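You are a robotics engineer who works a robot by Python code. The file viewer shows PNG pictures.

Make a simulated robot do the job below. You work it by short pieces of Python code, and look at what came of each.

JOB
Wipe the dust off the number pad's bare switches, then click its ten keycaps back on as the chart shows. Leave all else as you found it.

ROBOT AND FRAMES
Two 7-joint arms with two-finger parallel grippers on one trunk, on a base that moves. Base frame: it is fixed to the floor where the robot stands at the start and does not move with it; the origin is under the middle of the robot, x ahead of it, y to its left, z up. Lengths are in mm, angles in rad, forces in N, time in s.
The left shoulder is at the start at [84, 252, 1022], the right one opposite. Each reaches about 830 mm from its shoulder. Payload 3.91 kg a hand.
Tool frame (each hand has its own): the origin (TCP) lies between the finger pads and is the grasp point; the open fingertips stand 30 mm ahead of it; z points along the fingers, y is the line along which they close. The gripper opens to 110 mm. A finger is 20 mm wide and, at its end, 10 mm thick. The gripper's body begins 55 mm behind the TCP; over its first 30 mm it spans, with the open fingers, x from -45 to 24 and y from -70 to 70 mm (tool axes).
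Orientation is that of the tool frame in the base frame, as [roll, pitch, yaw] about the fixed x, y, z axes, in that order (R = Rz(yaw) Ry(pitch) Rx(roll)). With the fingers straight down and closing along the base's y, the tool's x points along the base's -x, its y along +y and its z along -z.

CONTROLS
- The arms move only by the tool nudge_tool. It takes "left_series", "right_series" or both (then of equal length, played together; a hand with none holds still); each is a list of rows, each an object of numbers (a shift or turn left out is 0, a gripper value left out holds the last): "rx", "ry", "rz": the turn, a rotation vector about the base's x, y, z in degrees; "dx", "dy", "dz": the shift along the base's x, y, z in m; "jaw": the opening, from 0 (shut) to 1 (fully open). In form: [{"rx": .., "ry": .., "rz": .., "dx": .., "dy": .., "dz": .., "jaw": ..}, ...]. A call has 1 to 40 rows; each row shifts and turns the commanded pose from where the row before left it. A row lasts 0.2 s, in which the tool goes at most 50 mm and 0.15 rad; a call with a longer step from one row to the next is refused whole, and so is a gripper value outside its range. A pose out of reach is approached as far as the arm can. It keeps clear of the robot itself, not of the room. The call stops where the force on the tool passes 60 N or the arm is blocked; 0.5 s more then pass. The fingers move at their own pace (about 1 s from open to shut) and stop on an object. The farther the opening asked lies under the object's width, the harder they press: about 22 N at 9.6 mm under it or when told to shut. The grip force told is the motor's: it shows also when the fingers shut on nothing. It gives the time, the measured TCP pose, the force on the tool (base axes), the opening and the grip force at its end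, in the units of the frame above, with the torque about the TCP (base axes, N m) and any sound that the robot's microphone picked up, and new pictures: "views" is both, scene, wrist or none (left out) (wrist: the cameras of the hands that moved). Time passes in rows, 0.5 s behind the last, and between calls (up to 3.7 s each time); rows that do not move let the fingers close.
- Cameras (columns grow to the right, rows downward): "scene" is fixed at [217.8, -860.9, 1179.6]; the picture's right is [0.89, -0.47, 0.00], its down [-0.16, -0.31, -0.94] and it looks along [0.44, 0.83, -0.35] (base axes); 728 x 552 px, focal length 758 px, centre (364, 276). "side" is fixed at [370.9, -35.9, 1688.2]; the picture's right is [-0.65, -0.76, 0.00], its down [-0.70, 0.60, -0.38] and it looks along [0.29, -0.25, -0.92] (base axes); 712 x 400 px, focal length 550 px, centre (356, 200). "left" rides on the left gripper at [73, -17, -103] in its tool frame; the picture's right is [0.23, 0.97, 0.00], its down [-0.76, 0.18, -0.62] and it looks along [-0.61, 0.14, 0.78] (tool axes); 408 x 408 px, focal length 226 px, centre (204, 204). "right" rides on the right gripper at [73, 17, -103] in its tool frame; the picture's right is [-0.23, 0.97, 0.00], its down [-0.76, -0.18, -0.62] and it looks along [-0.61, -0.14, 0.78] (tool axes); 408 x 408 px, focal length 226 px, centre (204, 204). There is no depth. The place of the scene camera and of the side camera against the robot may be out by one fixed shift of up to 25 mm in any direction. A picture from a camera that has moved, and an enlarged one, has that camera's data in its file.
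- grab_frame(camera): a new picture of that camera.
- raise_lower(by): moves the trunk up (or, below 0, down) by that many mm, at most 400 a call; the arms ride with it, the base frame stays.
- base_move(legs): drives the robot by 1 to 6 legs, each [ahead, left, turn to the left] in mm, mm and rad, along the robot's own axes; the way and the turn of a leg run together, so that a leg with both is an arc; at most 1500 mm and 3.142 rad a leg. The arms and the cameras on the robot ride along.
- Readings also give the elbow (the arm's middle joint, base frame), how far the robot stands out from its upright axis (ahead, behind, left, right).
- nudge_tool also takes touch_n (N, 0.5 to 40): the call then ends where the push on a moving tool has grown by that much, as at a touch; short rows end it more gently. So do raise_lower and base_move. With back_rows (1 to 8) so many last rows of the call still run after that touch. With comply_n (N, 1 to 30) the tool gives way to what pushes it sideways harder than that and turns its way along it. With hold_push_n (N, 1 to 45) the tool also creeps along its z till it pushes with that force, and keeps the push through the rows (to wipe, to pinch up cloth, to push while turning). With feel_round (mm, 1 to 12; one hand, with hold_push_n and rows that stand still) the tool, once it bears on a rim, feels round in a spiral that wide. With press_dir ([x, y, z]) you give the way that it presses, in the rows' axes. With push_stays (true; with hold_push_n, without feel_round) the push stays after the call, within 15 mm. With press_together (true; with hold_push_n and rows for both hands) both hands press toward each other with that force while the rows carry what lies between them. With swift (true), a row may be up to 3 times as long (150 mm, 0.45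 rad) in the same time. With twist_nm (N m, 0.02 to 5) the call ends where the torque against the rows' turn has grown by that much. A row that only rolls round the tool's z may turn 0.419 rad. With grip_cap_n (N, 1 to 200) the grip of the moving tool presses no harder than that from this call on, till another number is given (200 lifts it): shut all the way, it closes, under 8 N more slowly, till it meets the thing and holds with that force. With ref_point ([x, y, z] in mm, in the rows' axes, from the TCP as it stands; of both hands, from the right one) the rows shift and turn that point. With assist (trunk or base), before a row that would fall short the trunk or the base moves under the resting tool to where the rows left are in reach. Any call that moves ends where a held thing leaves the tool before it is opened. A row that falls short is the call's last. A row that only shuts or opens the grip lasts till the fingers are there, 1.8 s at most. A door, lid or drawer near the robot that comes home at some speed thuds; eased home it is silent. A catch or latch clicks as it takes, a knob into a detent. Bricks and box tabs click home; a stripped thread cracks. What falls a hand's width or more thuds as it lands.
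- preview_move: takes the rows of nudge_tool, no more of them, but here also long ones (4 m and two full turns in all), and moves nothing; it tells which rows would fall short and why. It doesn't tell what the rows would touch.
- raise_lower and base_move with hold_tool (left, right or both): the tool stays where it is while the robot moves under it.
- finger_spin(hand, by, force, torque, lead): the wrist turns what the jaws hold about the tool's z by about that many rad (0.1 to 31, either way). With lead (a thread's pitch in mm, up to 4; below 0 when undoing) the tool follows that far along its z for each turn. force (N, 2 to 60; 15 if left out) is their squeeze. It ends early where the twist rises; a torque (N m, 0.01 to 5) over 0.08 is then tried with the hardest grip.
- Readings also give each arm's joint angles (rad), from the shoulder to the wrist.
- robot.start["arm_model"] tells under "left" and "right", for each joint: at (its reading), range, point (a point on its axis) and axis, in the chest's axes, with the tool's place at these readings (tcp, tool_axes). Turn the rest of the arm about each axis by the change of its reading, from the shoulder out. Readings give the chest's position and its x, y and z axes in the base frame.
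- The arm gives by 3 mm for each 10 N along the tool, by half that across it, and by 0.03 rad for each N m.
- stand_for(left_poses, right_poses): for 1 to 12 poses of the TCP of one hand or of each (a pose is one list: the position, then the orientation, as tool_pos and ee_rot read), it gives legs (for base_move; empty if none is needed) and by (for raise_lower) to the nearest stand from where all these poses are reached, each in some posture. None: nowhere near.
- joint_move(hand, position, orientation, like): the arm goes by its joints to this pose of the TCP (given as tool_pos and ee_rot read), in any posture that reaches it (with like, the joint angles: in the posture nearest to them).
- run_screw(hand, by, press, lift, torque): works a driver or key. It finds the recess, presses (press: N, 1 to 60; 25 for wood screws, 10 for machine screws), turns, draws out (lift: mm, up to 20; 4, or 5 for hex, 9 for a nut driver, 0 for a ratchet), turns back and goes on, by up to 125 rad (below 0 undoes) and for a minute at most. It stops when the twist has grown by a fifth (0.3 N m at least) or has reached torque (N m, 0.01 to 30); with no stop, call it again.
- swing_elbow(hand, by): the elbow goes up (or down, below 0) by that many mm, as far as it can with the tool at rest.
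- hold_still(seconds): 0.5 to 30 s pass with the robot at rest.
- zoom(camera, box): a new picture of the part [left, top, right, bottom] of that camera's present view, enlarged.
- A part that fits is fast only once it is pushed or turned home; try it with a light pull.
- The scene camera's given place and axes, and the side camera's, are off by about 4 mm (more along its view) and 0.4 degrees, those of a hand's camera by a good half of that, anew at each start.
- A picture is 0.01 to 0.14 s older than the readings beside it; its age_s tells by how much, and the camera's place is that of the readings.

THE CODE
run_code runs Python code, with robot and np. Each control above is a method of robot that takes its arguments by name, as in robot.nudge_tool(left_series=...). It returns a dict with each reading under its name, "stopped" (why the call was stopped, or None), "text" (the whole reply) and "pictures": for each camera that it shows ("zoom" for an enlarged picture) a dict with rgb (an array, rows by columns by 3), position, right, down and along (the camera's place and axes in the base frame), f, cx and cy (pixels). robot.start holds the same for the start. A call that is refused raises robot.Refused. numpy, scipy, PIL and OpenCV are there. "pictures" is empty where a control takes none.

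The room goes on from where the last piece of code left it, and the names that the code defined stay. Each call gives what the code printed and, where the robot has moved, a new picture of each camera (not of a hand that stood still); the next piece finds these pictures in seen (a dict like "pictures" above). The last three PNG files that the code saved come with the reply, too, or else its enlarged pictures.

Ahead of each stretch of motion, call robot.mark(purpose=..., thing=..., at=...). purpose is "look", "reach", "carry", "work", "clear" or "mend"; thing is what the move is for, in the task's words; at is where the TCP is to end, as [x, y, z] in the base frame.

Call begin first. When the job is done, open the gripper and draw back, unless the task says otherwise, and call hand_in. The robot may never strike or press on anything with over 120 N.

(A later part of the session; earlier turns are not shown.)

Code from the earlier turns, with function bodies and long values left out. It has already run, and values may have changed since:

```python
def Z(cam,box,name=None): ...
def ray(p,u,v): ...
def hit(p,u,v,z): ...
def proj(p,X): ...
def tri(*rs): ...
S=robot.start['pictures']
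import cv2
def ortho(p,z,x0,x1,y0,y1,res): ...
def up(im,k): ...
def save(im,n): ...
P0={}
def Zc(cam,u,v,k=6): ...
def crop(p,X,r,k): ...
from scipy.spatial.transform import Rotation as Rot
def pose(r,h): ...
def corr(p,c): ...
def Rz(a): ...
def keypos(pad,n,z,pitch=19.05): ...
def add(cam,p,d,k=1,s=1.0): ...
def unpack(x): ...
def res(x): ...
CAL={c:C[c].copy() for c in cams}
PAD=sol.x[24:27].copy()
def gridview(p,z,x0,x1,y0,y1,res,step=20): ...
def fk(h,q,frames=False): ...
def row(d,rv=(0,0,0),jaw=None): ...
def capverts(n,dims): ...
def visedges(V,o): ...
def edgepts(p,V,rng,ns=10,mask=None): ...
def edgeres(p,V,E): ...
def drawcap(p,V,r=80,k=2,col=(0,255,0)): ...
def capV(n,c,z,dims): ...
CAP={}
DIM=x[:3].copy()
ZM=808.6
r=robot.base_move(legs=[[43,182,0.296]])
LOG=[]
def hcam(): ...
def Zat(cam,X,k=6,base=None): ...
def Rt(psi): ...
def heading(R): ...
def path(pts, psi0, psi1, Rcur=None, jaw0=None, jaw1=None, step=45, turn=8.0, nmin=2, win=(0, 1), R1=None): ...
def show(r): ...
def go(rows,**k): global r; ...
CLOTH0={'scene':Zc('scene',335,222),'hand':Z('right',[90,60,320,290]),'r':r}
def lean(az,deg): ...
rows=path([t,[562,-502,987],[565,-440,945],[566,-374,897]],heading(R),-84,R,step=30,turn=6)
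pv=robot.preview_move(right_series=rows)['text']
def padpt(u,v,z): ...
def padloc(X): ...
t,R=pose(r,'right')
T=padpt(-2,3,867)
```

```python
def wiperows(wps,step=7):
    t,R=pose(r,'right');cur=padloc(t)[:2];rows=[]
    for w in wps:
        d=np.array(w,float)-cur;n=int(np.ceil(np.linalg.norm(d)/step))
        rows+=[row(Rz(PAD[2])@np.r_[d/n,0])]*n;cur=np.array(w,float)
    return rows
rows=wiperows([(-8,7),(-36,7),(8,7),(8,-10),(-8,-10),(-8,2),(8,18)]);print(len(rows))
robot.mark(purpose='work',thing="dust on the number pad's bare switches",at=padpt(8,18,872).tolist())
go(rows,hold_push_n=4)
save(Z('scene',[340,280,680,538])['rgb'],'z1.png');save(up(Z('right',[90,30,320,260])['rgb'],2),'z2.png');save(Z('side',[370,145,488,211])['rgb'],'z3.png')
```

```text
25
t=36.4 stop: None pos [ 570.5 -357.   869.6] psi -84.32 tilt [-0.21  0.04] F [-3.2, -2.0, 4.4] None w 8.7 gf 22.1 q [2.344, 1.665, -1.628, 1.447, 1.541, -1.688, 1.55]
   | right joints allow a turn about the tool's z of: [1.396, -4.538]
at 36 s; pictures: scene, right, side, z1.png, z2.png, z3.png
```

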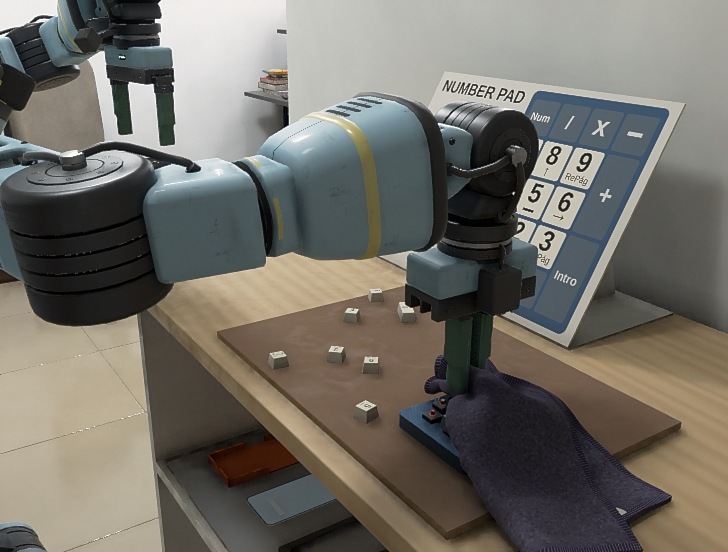

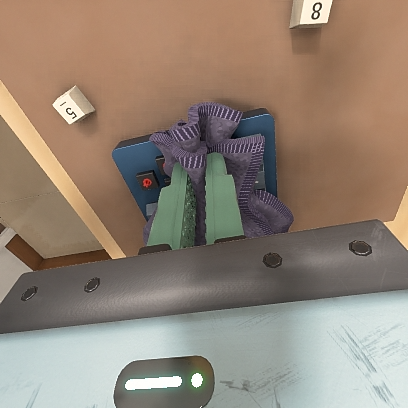

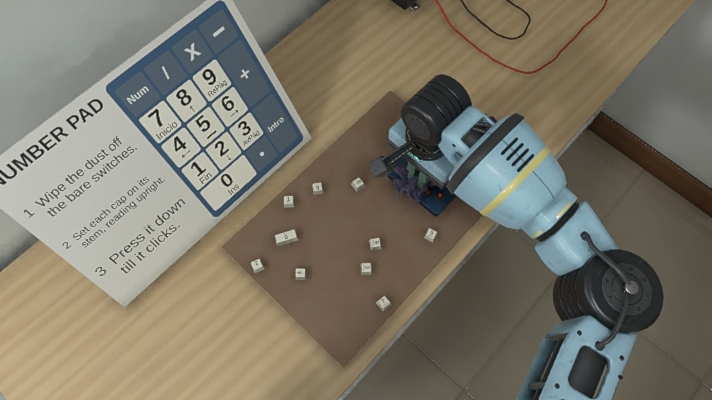

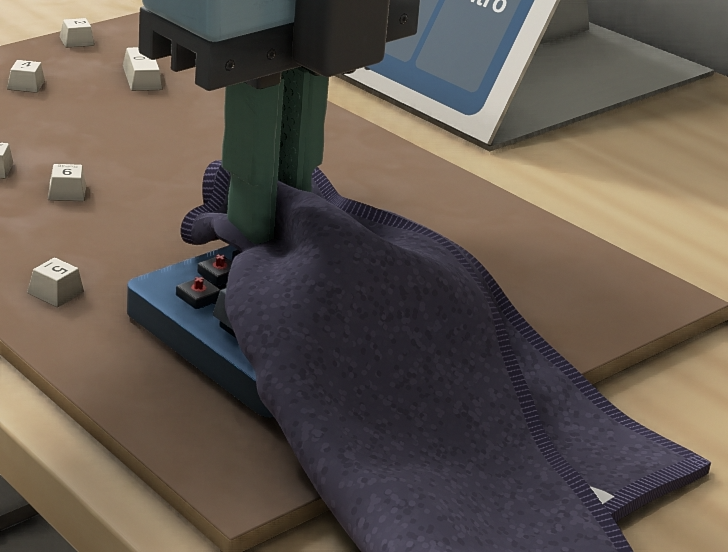

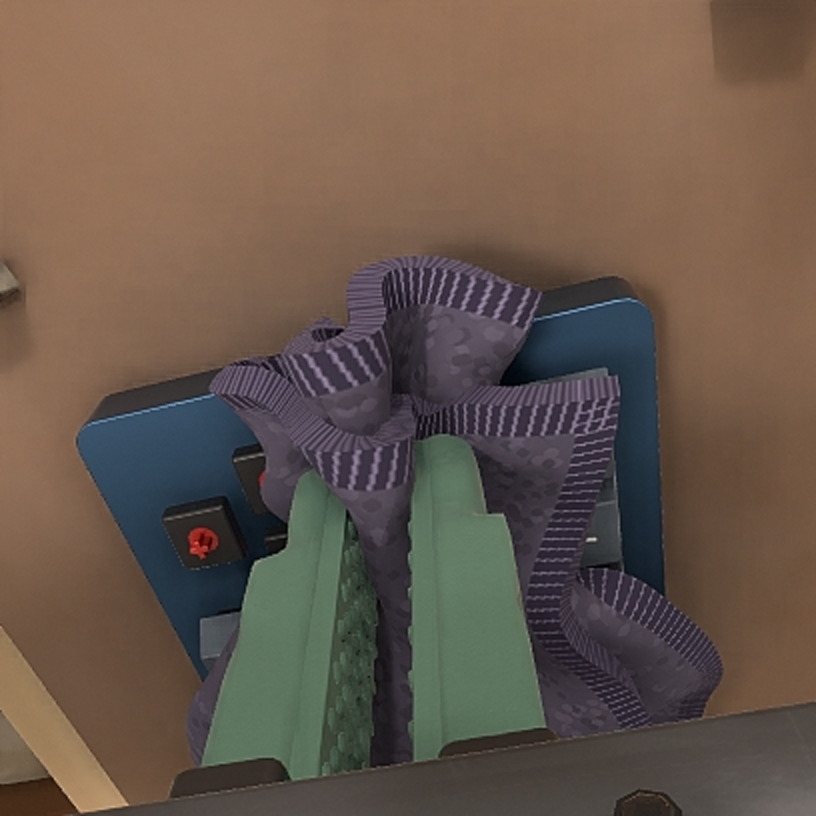

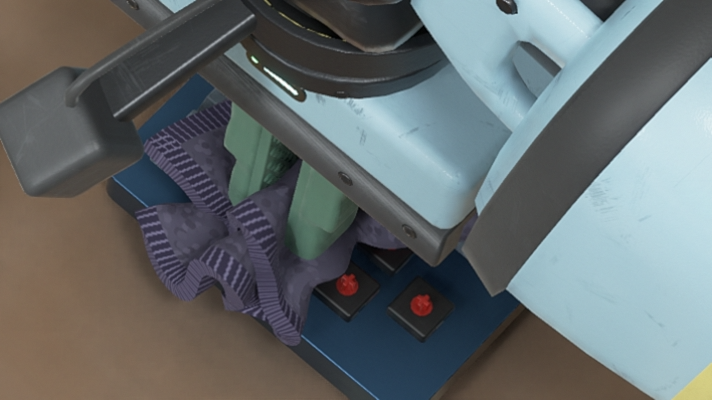

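```python
rows=wiperows([(-26,21),(-30,7),(-10,2),(-10,-13),(11,-13),(11,6),(-2,-10)]);print(len(rows))
robot.mark(purpose='work',thing="dust on the number pad's bare switches",at=padpt(-2,-10,871).tolist())
go(rows,hold_push_n=4)
t,R=pose(r,'right')
rows=path([t,t+[0,-6,30],[565,-435,960],[565,-470,1010]],heading(R),-84,R,step=32,turn=6,R1=lean(-30,16)@Rt(-84),win=(.2,1))
pv=robot.preview_move(right_series=rows)['text'];print(len(rows),pv)
if pv.startswith('every') and r['stopped'] is None:
    robot.mark(purpose='carry',thing='cloth',at=[565,-470,1010])
    go(rows)
pz=Z('side',[370,145,488,211]);save(up(pz['rgb'],2),'z1.png');save(up(Zat('right',padpt(-8,0,830),4)['rgb'],2),'z2.png');save(Z('scene',[410,365,531,457])['rgb'],'z3.png')
```

```text
23
t=41.4 stop: None pos [ 568.7 -382.8  870.4] psi -84.20 tilt [0.12 0.3 ] F [0.5, 1.8, 1.4] None w 8.7 gf 22.0 q [2.279, 1.67, -1.567, 1.368, 1.543, -1.679, 1.461]
   | right joints allow a turn about the tool's z of: [1.396, -4.363]
8 every row is in reach
t=43.4 stop: None pos [ 563.8 -470.6 1009.2] psi -85.06 tilt [13.22 -7.97] F [0.1, 0.0, -0.5] None w 8.6 gf 21.8 q [2.407, 1.637, -1.201, 1.169, 1.21, -1.854, 1.18]
   | right joints allow a turn about the tool's z of: [1.745, -4.189]
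at 45 s; pictures: scene, right, side, z1.png, z2.png, z3.png
```

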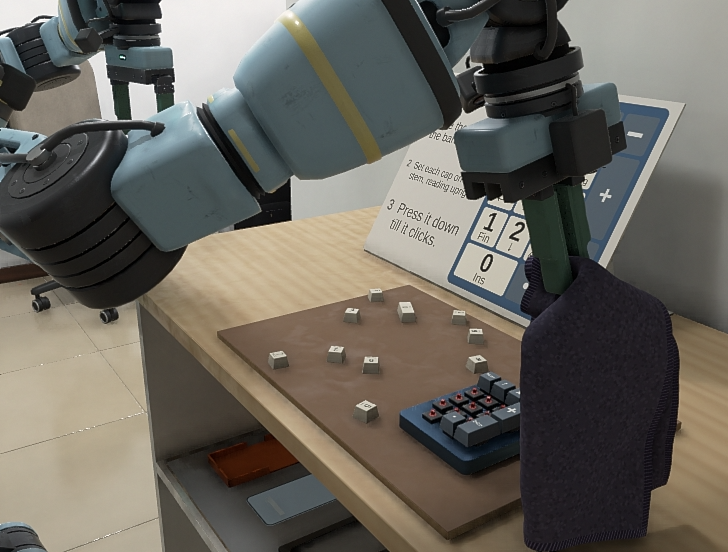

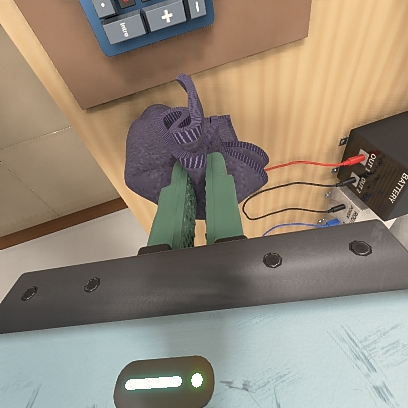

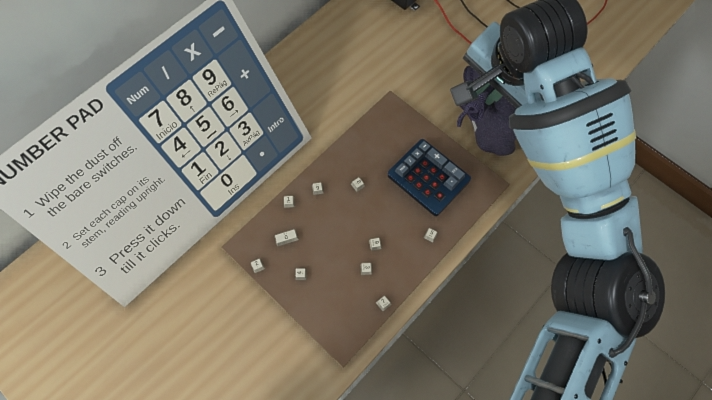

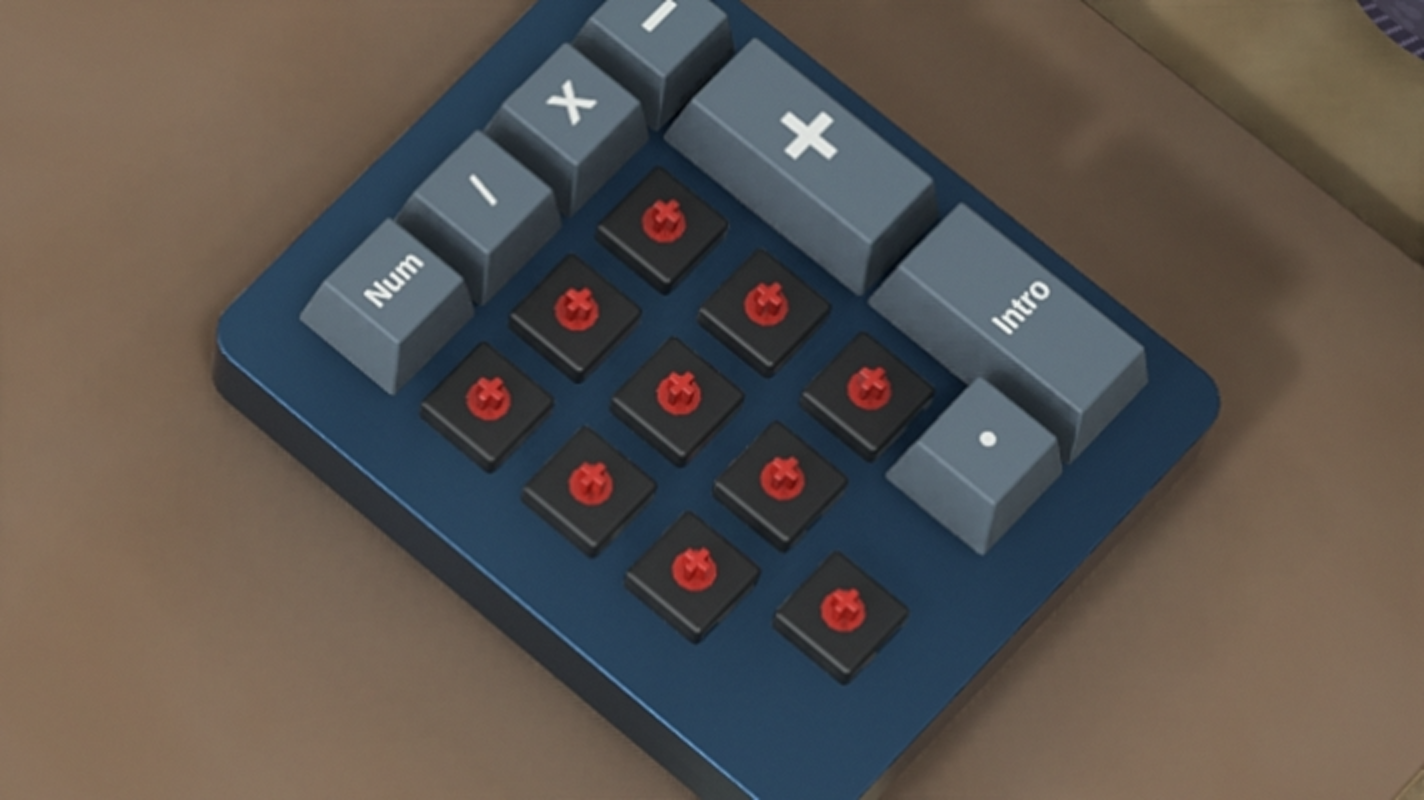

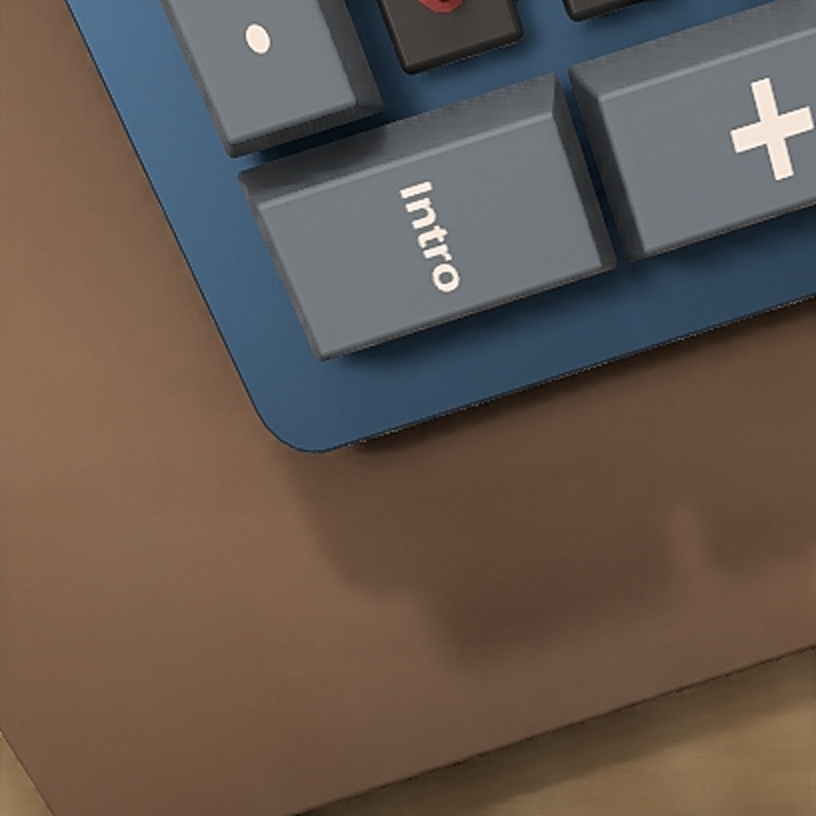

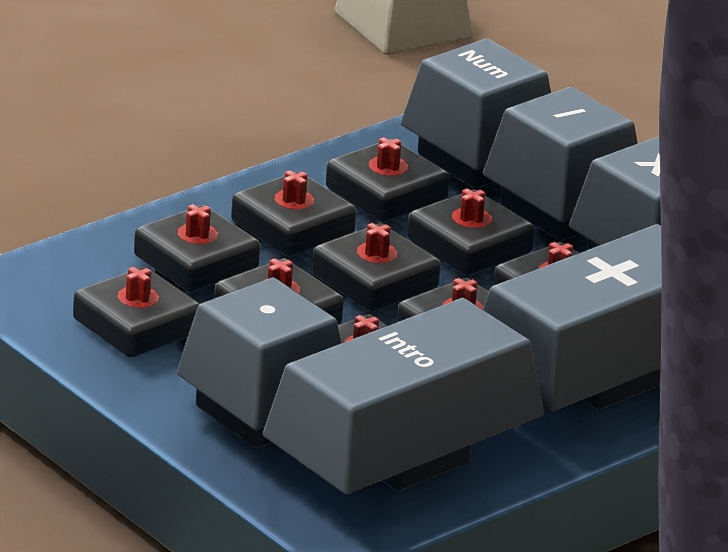

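```python
av=np.mean([Z('side',[370,145,488,211])['rgb'].astype(float) for _ in range(4)],0)
save(up(np.clip((av-15)*3,0,255).astype(np.uint8),2),'z1.png')
def wpath(W,step=40,turn=8.0,nmin=2,jaw=None):
    # W: list of (pos,psi,lean azimuth,lean deg); starts from the present pose
    from scipy.interpolate import PchipInterpolator
    t,R=pose(r,'right');z=R[:,2];ax=np.cross([0,0,-1],z);lv=ax/max(np.linalg.norm(ax),1e-9)*np.arccos(np.clip(-z[2],-1,1))
    psi=heading(Rot.from_rotvec(-lv).as_matrix()@R);psi+=360*np.round((W[0][1]-psi)/360)
    K=np.array([np.r_[t,psi,lv[:2]]]+[np.r_[w[0],w[1],Rot.from_matrix(lean(w[2],w[3])).as_rotvec()[:2]] for w in W])
    s=np.r_[0,np.cumsum(np.linalg.norm(np.diff(K[:,:3],axis=0),axis=1))];Q=PchipInterpolator(s,K)(np.linspace(0,s[-1],600));dQ=np.diff(Q,axis=0)
    c=np.maximum(np.linalg.norm(dQ[:,:3],axis=1)/step,np.sqrt(dQ[:,3]**2+np.degrees(np.linalg.norm(dQ[:,4:],axis=1))**2)/turn*1.05);al=np.r_[0,np.cumsum(c)]
    for n in range(nmin,60):
        w=np.minimum(1,np.minimum(np.arange(n)+.6,n-np.arange(n)-.4)/2.0)
        if w.sum()>=al[-1]:break
    u=np.r_[0,np.cumsum(w)]/w.sum()*al[-1];P=np.stack([np.interp(u,al,Q[:,k]) for k in range(6)],1)
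    Rs=[Rot.from_rotvec(np.r_[p[4:],0]).as_matrix()@Rt(p[3]) for p in P]
    return [row(P[i+1,:3]-P[i,:3],np.degrees(Rot.from_matrix(Rs[i+1]@Rs[i].T).as_rotvec()),None if jaw is None else jaw/110) for i in range(n)]
rows=wpath([([574,-455,1065],-80,-30,28),([595,-320,1082],-62,-25,32),([605,-50,1075],-28,0,22),([620,130,1065],-5,25,18),([680,212,1050],0,25,18),([716,222,1012],0,25,18)])
print(len(rows),robot.preview_move(right_series=rows)['text'])
```

```text
23 every row is in reach
at 47 s; pictures: scene, side, z1.png
```

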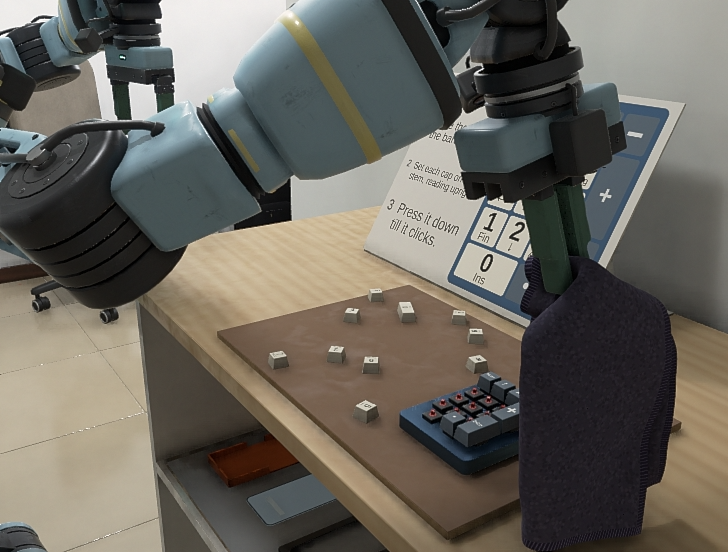

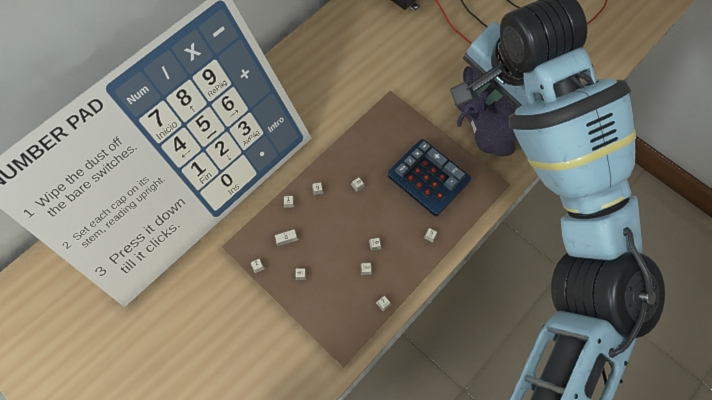

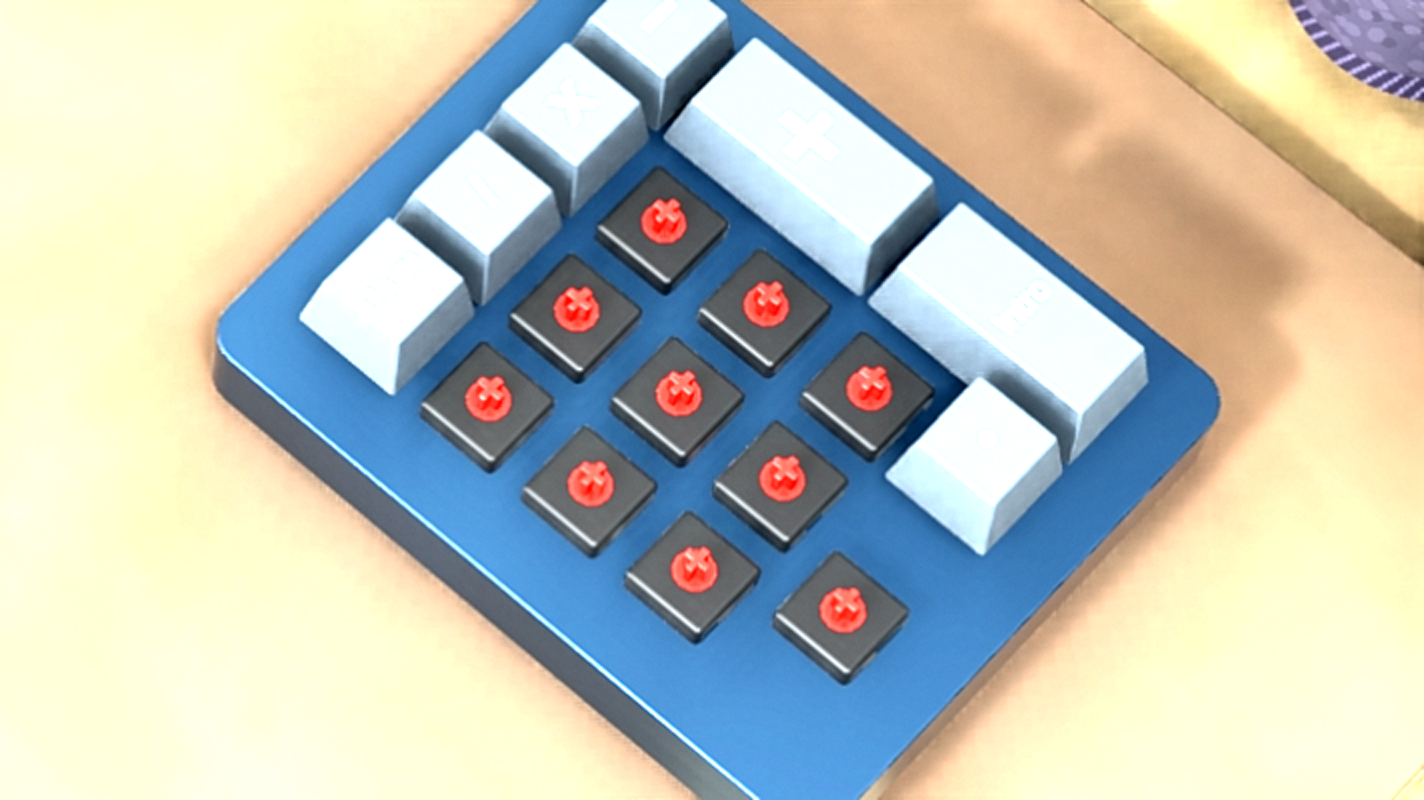

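```python
PADPIC={'side':Z('side',[370,140,488,206]),'scene':P0['s_pad']}
robot.mark(purpose='carry',thing='cloth',at=[716,222,1012])
go(rows)
save(Z('scene',[240,90,460,280])['rgb'],'z1.png');save(Z('side',[0,220,260,400])['rgb'],'z2.png')
```

```text
t=51.7 stop: None pos [ 717.4  222.7 1011.8] psi -1.41 tilt [16.25  8.03] F [-0.3, 0.6, -1.2] None w 8.7 gf 21.9 q [2.34, 0.415, -1.339, 1.161, 1.415, -1.641, 1.03]
   | right joints allow a turn about the tool's z of: [1.92, -4.014]
at 53 s; pictures: scene, right, side, z1.png, z2.png
```

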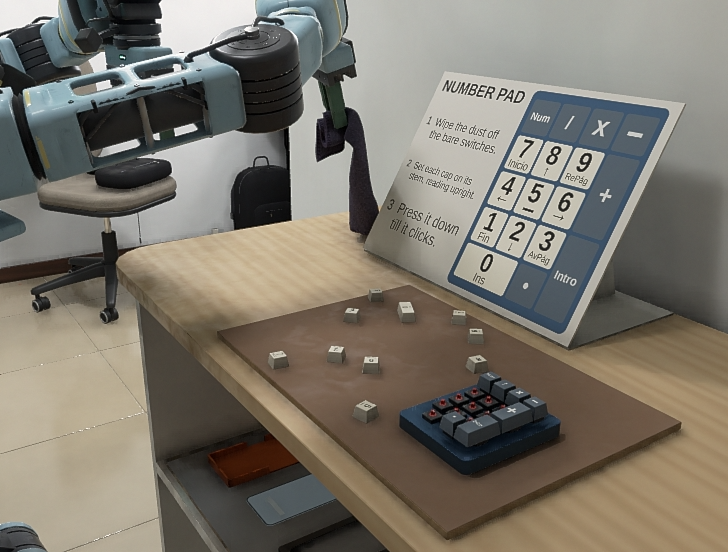

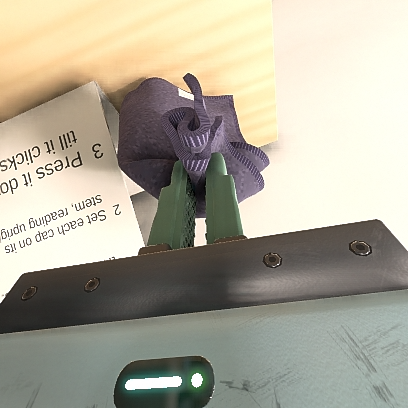

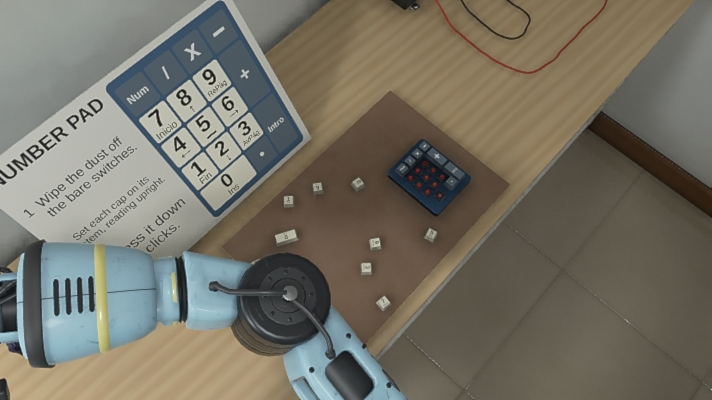

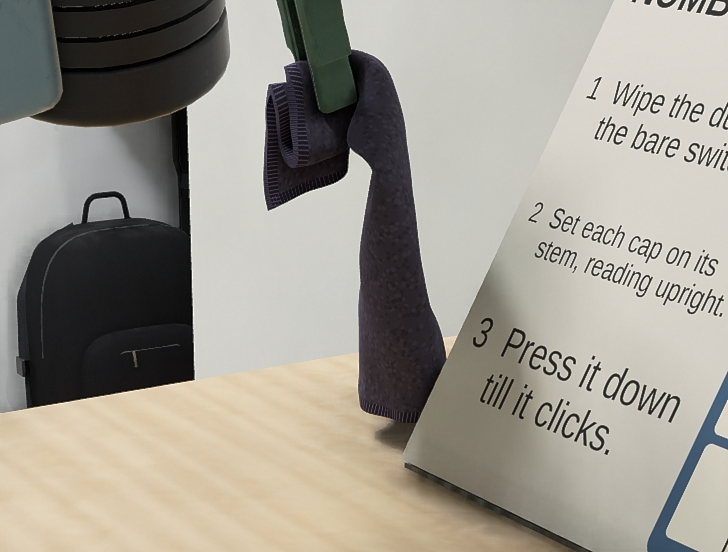

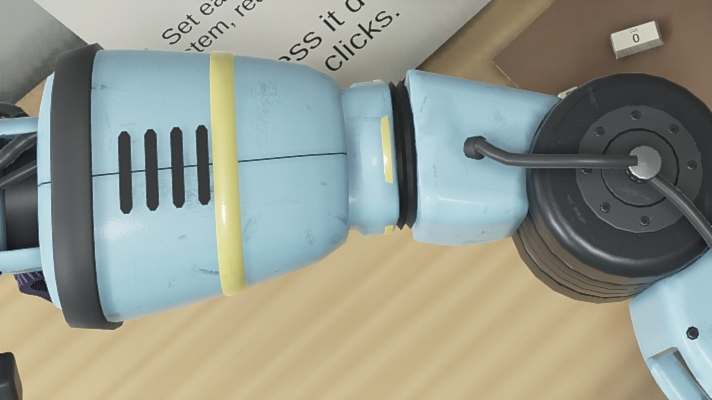

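```python
rows=wpath([([724,220,992],0,25,18),([760,217,945],0,20,18),([746,214,890],0,15,12),([702,205,848],0,0,0)],step=26,turn=5)
pv=robot.preview_move(right_series=rows)['text'];print(len(rows),pv)
if pv.startswith('every'):
    robot.mark(purpose='carry',thing='cloth',at=[702,205,848])
    go(rows)
    save(Zc('scene',335,222)['rgb'],'z1.png')
```

```text
10 every row is in reach
t=58.0 stop: None pos [700.9 204.4 848. ] psi 0.26 tilt [0.29 0.04] F [0.0, -0.4, -0.5] None w 8.7 gf 21.4 q [2.124, 0.389, -1.438, 1.072, 1.477, -1.649, 0.969]
   | right joints allow a turn about the tool's z of: [2.094, -3.84]
at 58 s; pictures: scene, right, side, z1.png
```

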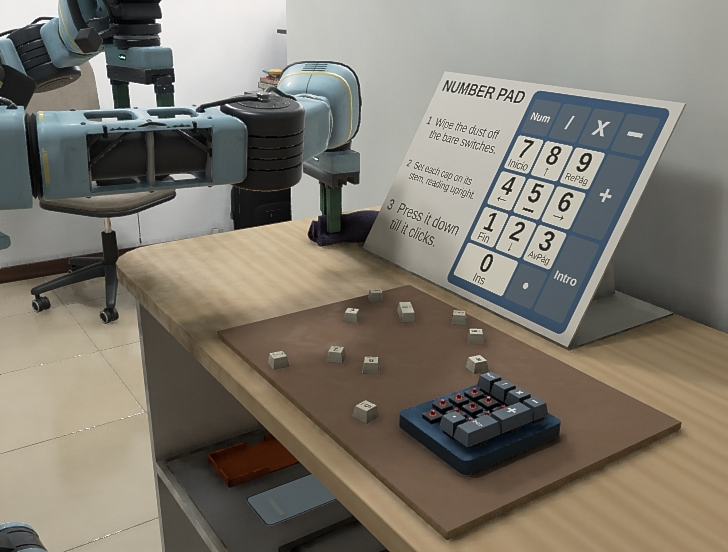

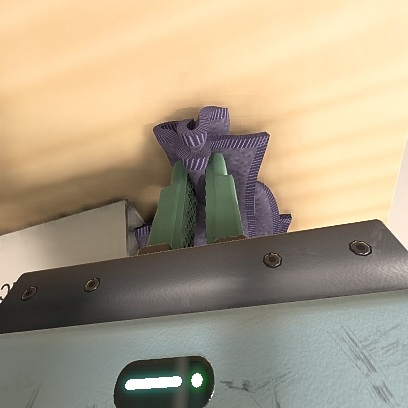

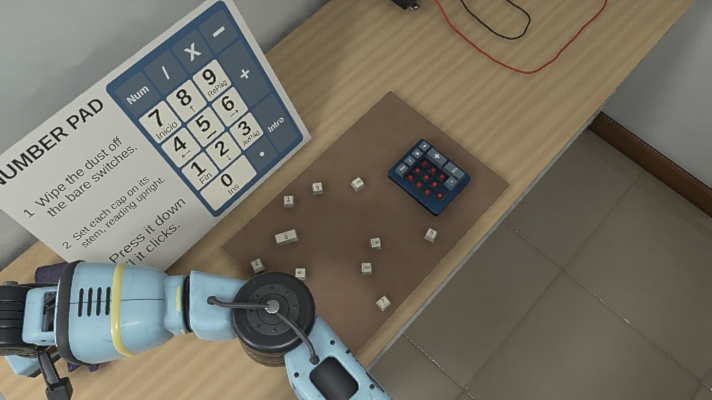

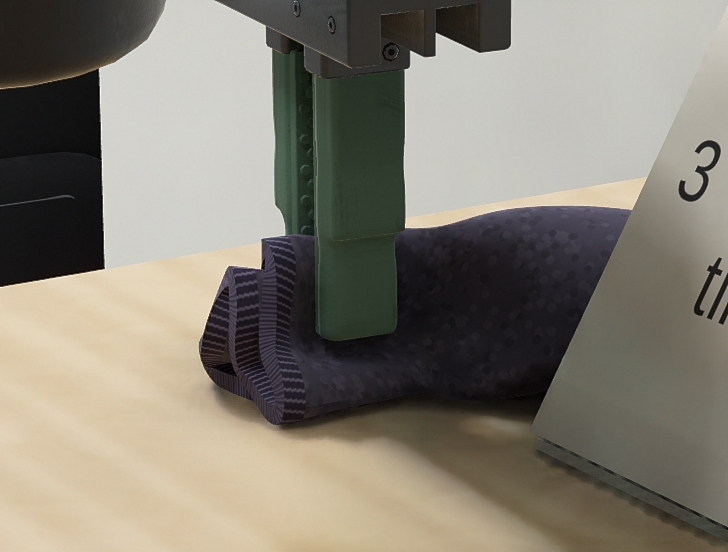

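```python
robot.mark(purpose='clear',thing='cloth',at=[690,204,915])
go([row([0,0,-3],jaw=56/110),row([0,0,10]),row([-2,0,26]),row([-9,0,34])])
save(Zc('scene',335,222)['rgb'],'z1.png')
```

```text
t=59.3 stop: None pos [690.6 203.4 916.5] psi 0.15 tilt [ 0.   -0.15] F [0.1, 0.3, -0.1] None w 55.8 gf 0.1 q [2.243, 0.394, -1.428, 1.1, 1.55, -1.756, 1.002]
   | right joints allow a turn about the tool's z of: [1.92, -3.84]
at 59 s; pictures: scene, right, side, z1.png
```

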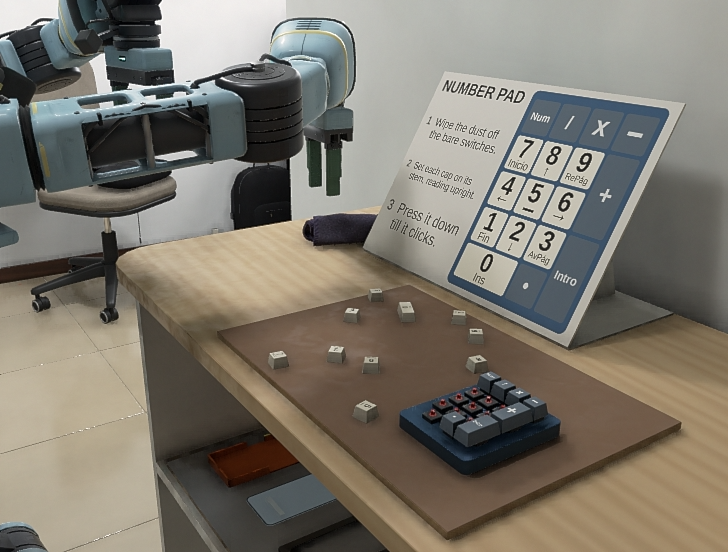

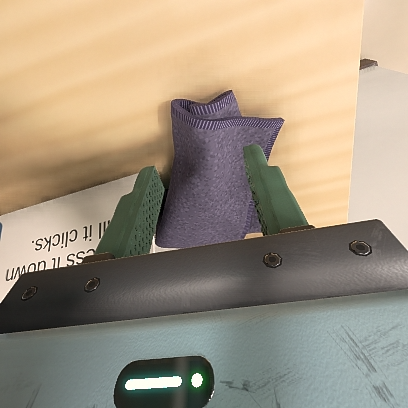

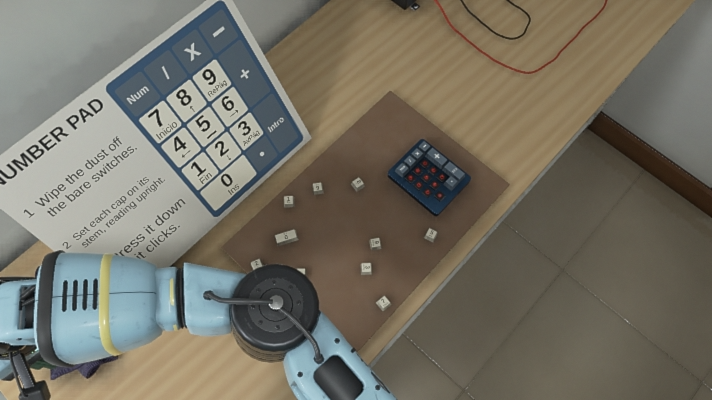

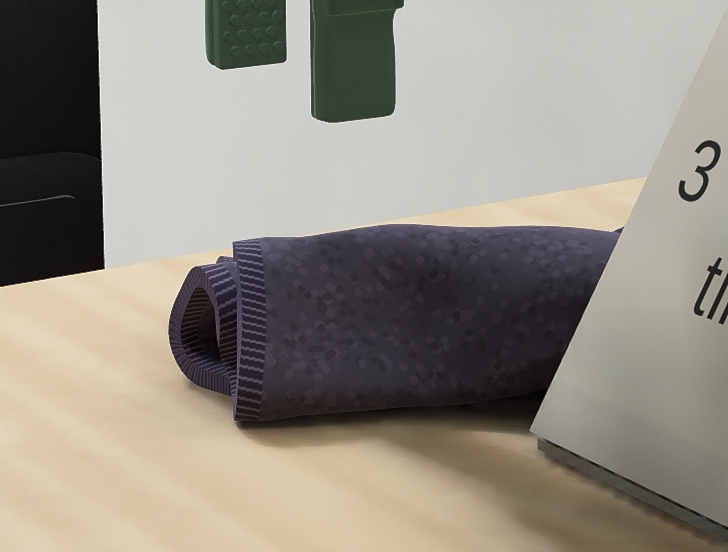

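```python
t,R=pose(r,'right');T=np.array([CAP['5'][0],CAP['5'][1]+1.5,868])
rows=path([t,[560,-130,915],T+[6,16,18],T],heading(R),np.degrees(CAP['5'][2]),R,None,28,step=48)
pv=robot.preview_move(right_series=rows)['text'];print(len(rows),pv)
if pv.startswith('every'):
    robot.mark(purpose='reach',thing='keycap 5',at=T.tolist())
    go(rows)
    raw=Zat('right',np.r_[CAP['5'][:2],ZM+5]);p=corr(raw,CAL['right']);ps=corr(Zat('scene',np.r_[CAP['5'][:2],ZM+20]),CAL['scene'])
    V=capV('5',CAP['5'],ZM,DIM)
    save(np.hstack([drawcap(p,V,200,1.5),drawcap(ps,V,300,1)]),'z1.png')
    save(gridview(corr(Z('side',[0,255,170,400]),CAL['side']),810,620,900,80,330,0.4),'z2.png')
```

```text
14 every row is in reach
t=62.4 stop: None pos [ 488.9 -311.   866.5] psi -68.79 tilt [-0.12 -0.11] F [-0.6, 0.3, 0.1] None w 27.6 gf 0.1 q [2.117, 1.902, -1.45, 1.874, 1.606, -1.639, 1.471]
   | right joints allow a turn about the tool's z of: [1.396, -4.363]
at 62 s; pictures: scene, right, side, z1.png, z2.png
```

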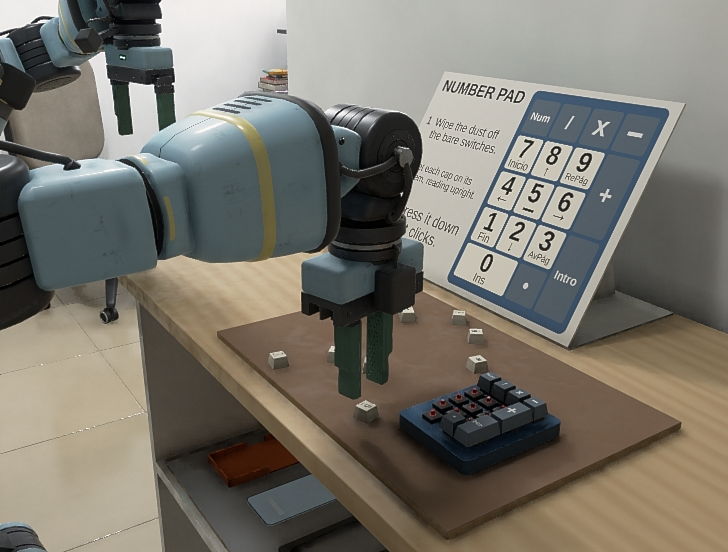

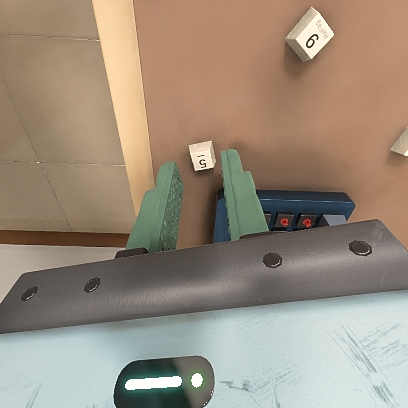

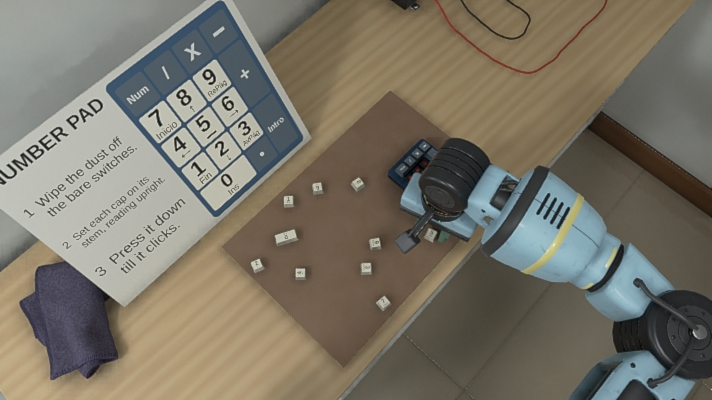

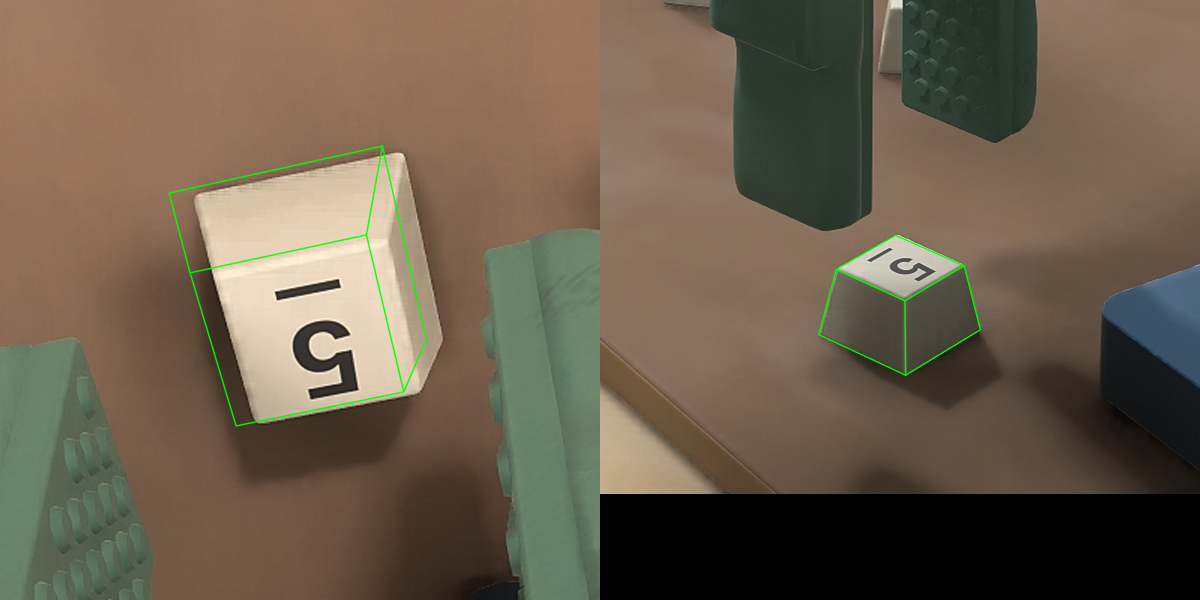

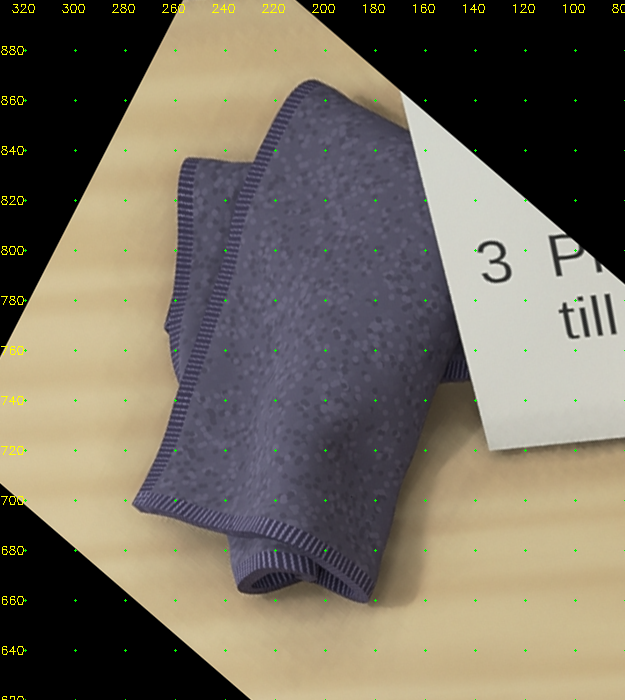

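```python
for rr,pp in[(robot.start,S['right']),(LOG[0][0],LOG[0][2]),(CLOTH0['r'],CLOTH0['hand']),(r,raw)]:
    t,R=pose(rr,'right');print(R.T@(pp['position']-t),R.T@pp['right']*1000,R.T@pp['along']*1000)
hc=hcam()
for n in '59': LOG.append((r,n,Zat('right',np.r_[CAP[n][:2],ZM+5],6,hc)))
t,R=pose(r,'right');w=r['right_gripper_width']
def fingerlines(w):
    L=[]
    for s in(-1,1):
        y=s*w/2
        L+=[((-10,y,30),(10,y,30)),((-10,y,30),(-10,y,0)),((10,y,30),(10,y,0)),((10,y,30),(10,y+s*10,30)),((-10,y,30),(-10,y+s*10,30)),((-10,y+s*10,30),(10,y+s*10,30))]
    return np.array(L,float)
def drawl(q,L,im=None,col=(255,0,0)):
    im=q['rgb'].copy() if im is None else im
    for a,b in L:
        uv=proj(q,np.array([a,b]))-.5;cv2.line(im,tuple((uv[0]*16).astype(int).tolist()),tuple((uv[1]*16).astype(int).tolist()),col,1,cv2.LINE_AA,4)
    return im
FL=fingerlines(w)@R.T+t
FH=[Zat('right',t+R@[0,s*w/2,22],6,hc) for s in(-1,1)]
pd=corr(Zat('side',t+R@[0,0,30]),CAL['side'])
save(np.hstack([drawl(crop(corr(f,CAL['right']),t+R@[0,s*w/2,22],200,2),FL) for f,s in zip(FH,(-1,1))]),'z1.png')
save(np.hstack([drawl(crop(ps,t+R@[0,0,25],200,2),FL),drawl(crop(pd,t+R@[0,0,25],100,4),FL)]),'z2.png')
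HOV5=dict(r=r,ps=ps,FH=FH,pd=pd)
```

```text
[  73.91   16.99 -104.15] [-225.92  974.14    0.52] [-610.26 -141.9   779.32]
[  73.97   16.61 -104.34] [-227.43  973.78   -1.2 ] [-608.6  -141.21  780.88]
[  73.54   16.02 -104.56] [-227.77  973.71   -0.22] [-607.1  -141.85  781.91]
[  71.64   18.03 -103.92] [-227.02  973.84   -0.5 ] [-607.67 -141.33  781.58]
at 62 s; pictures: z1.png, z2.png
```

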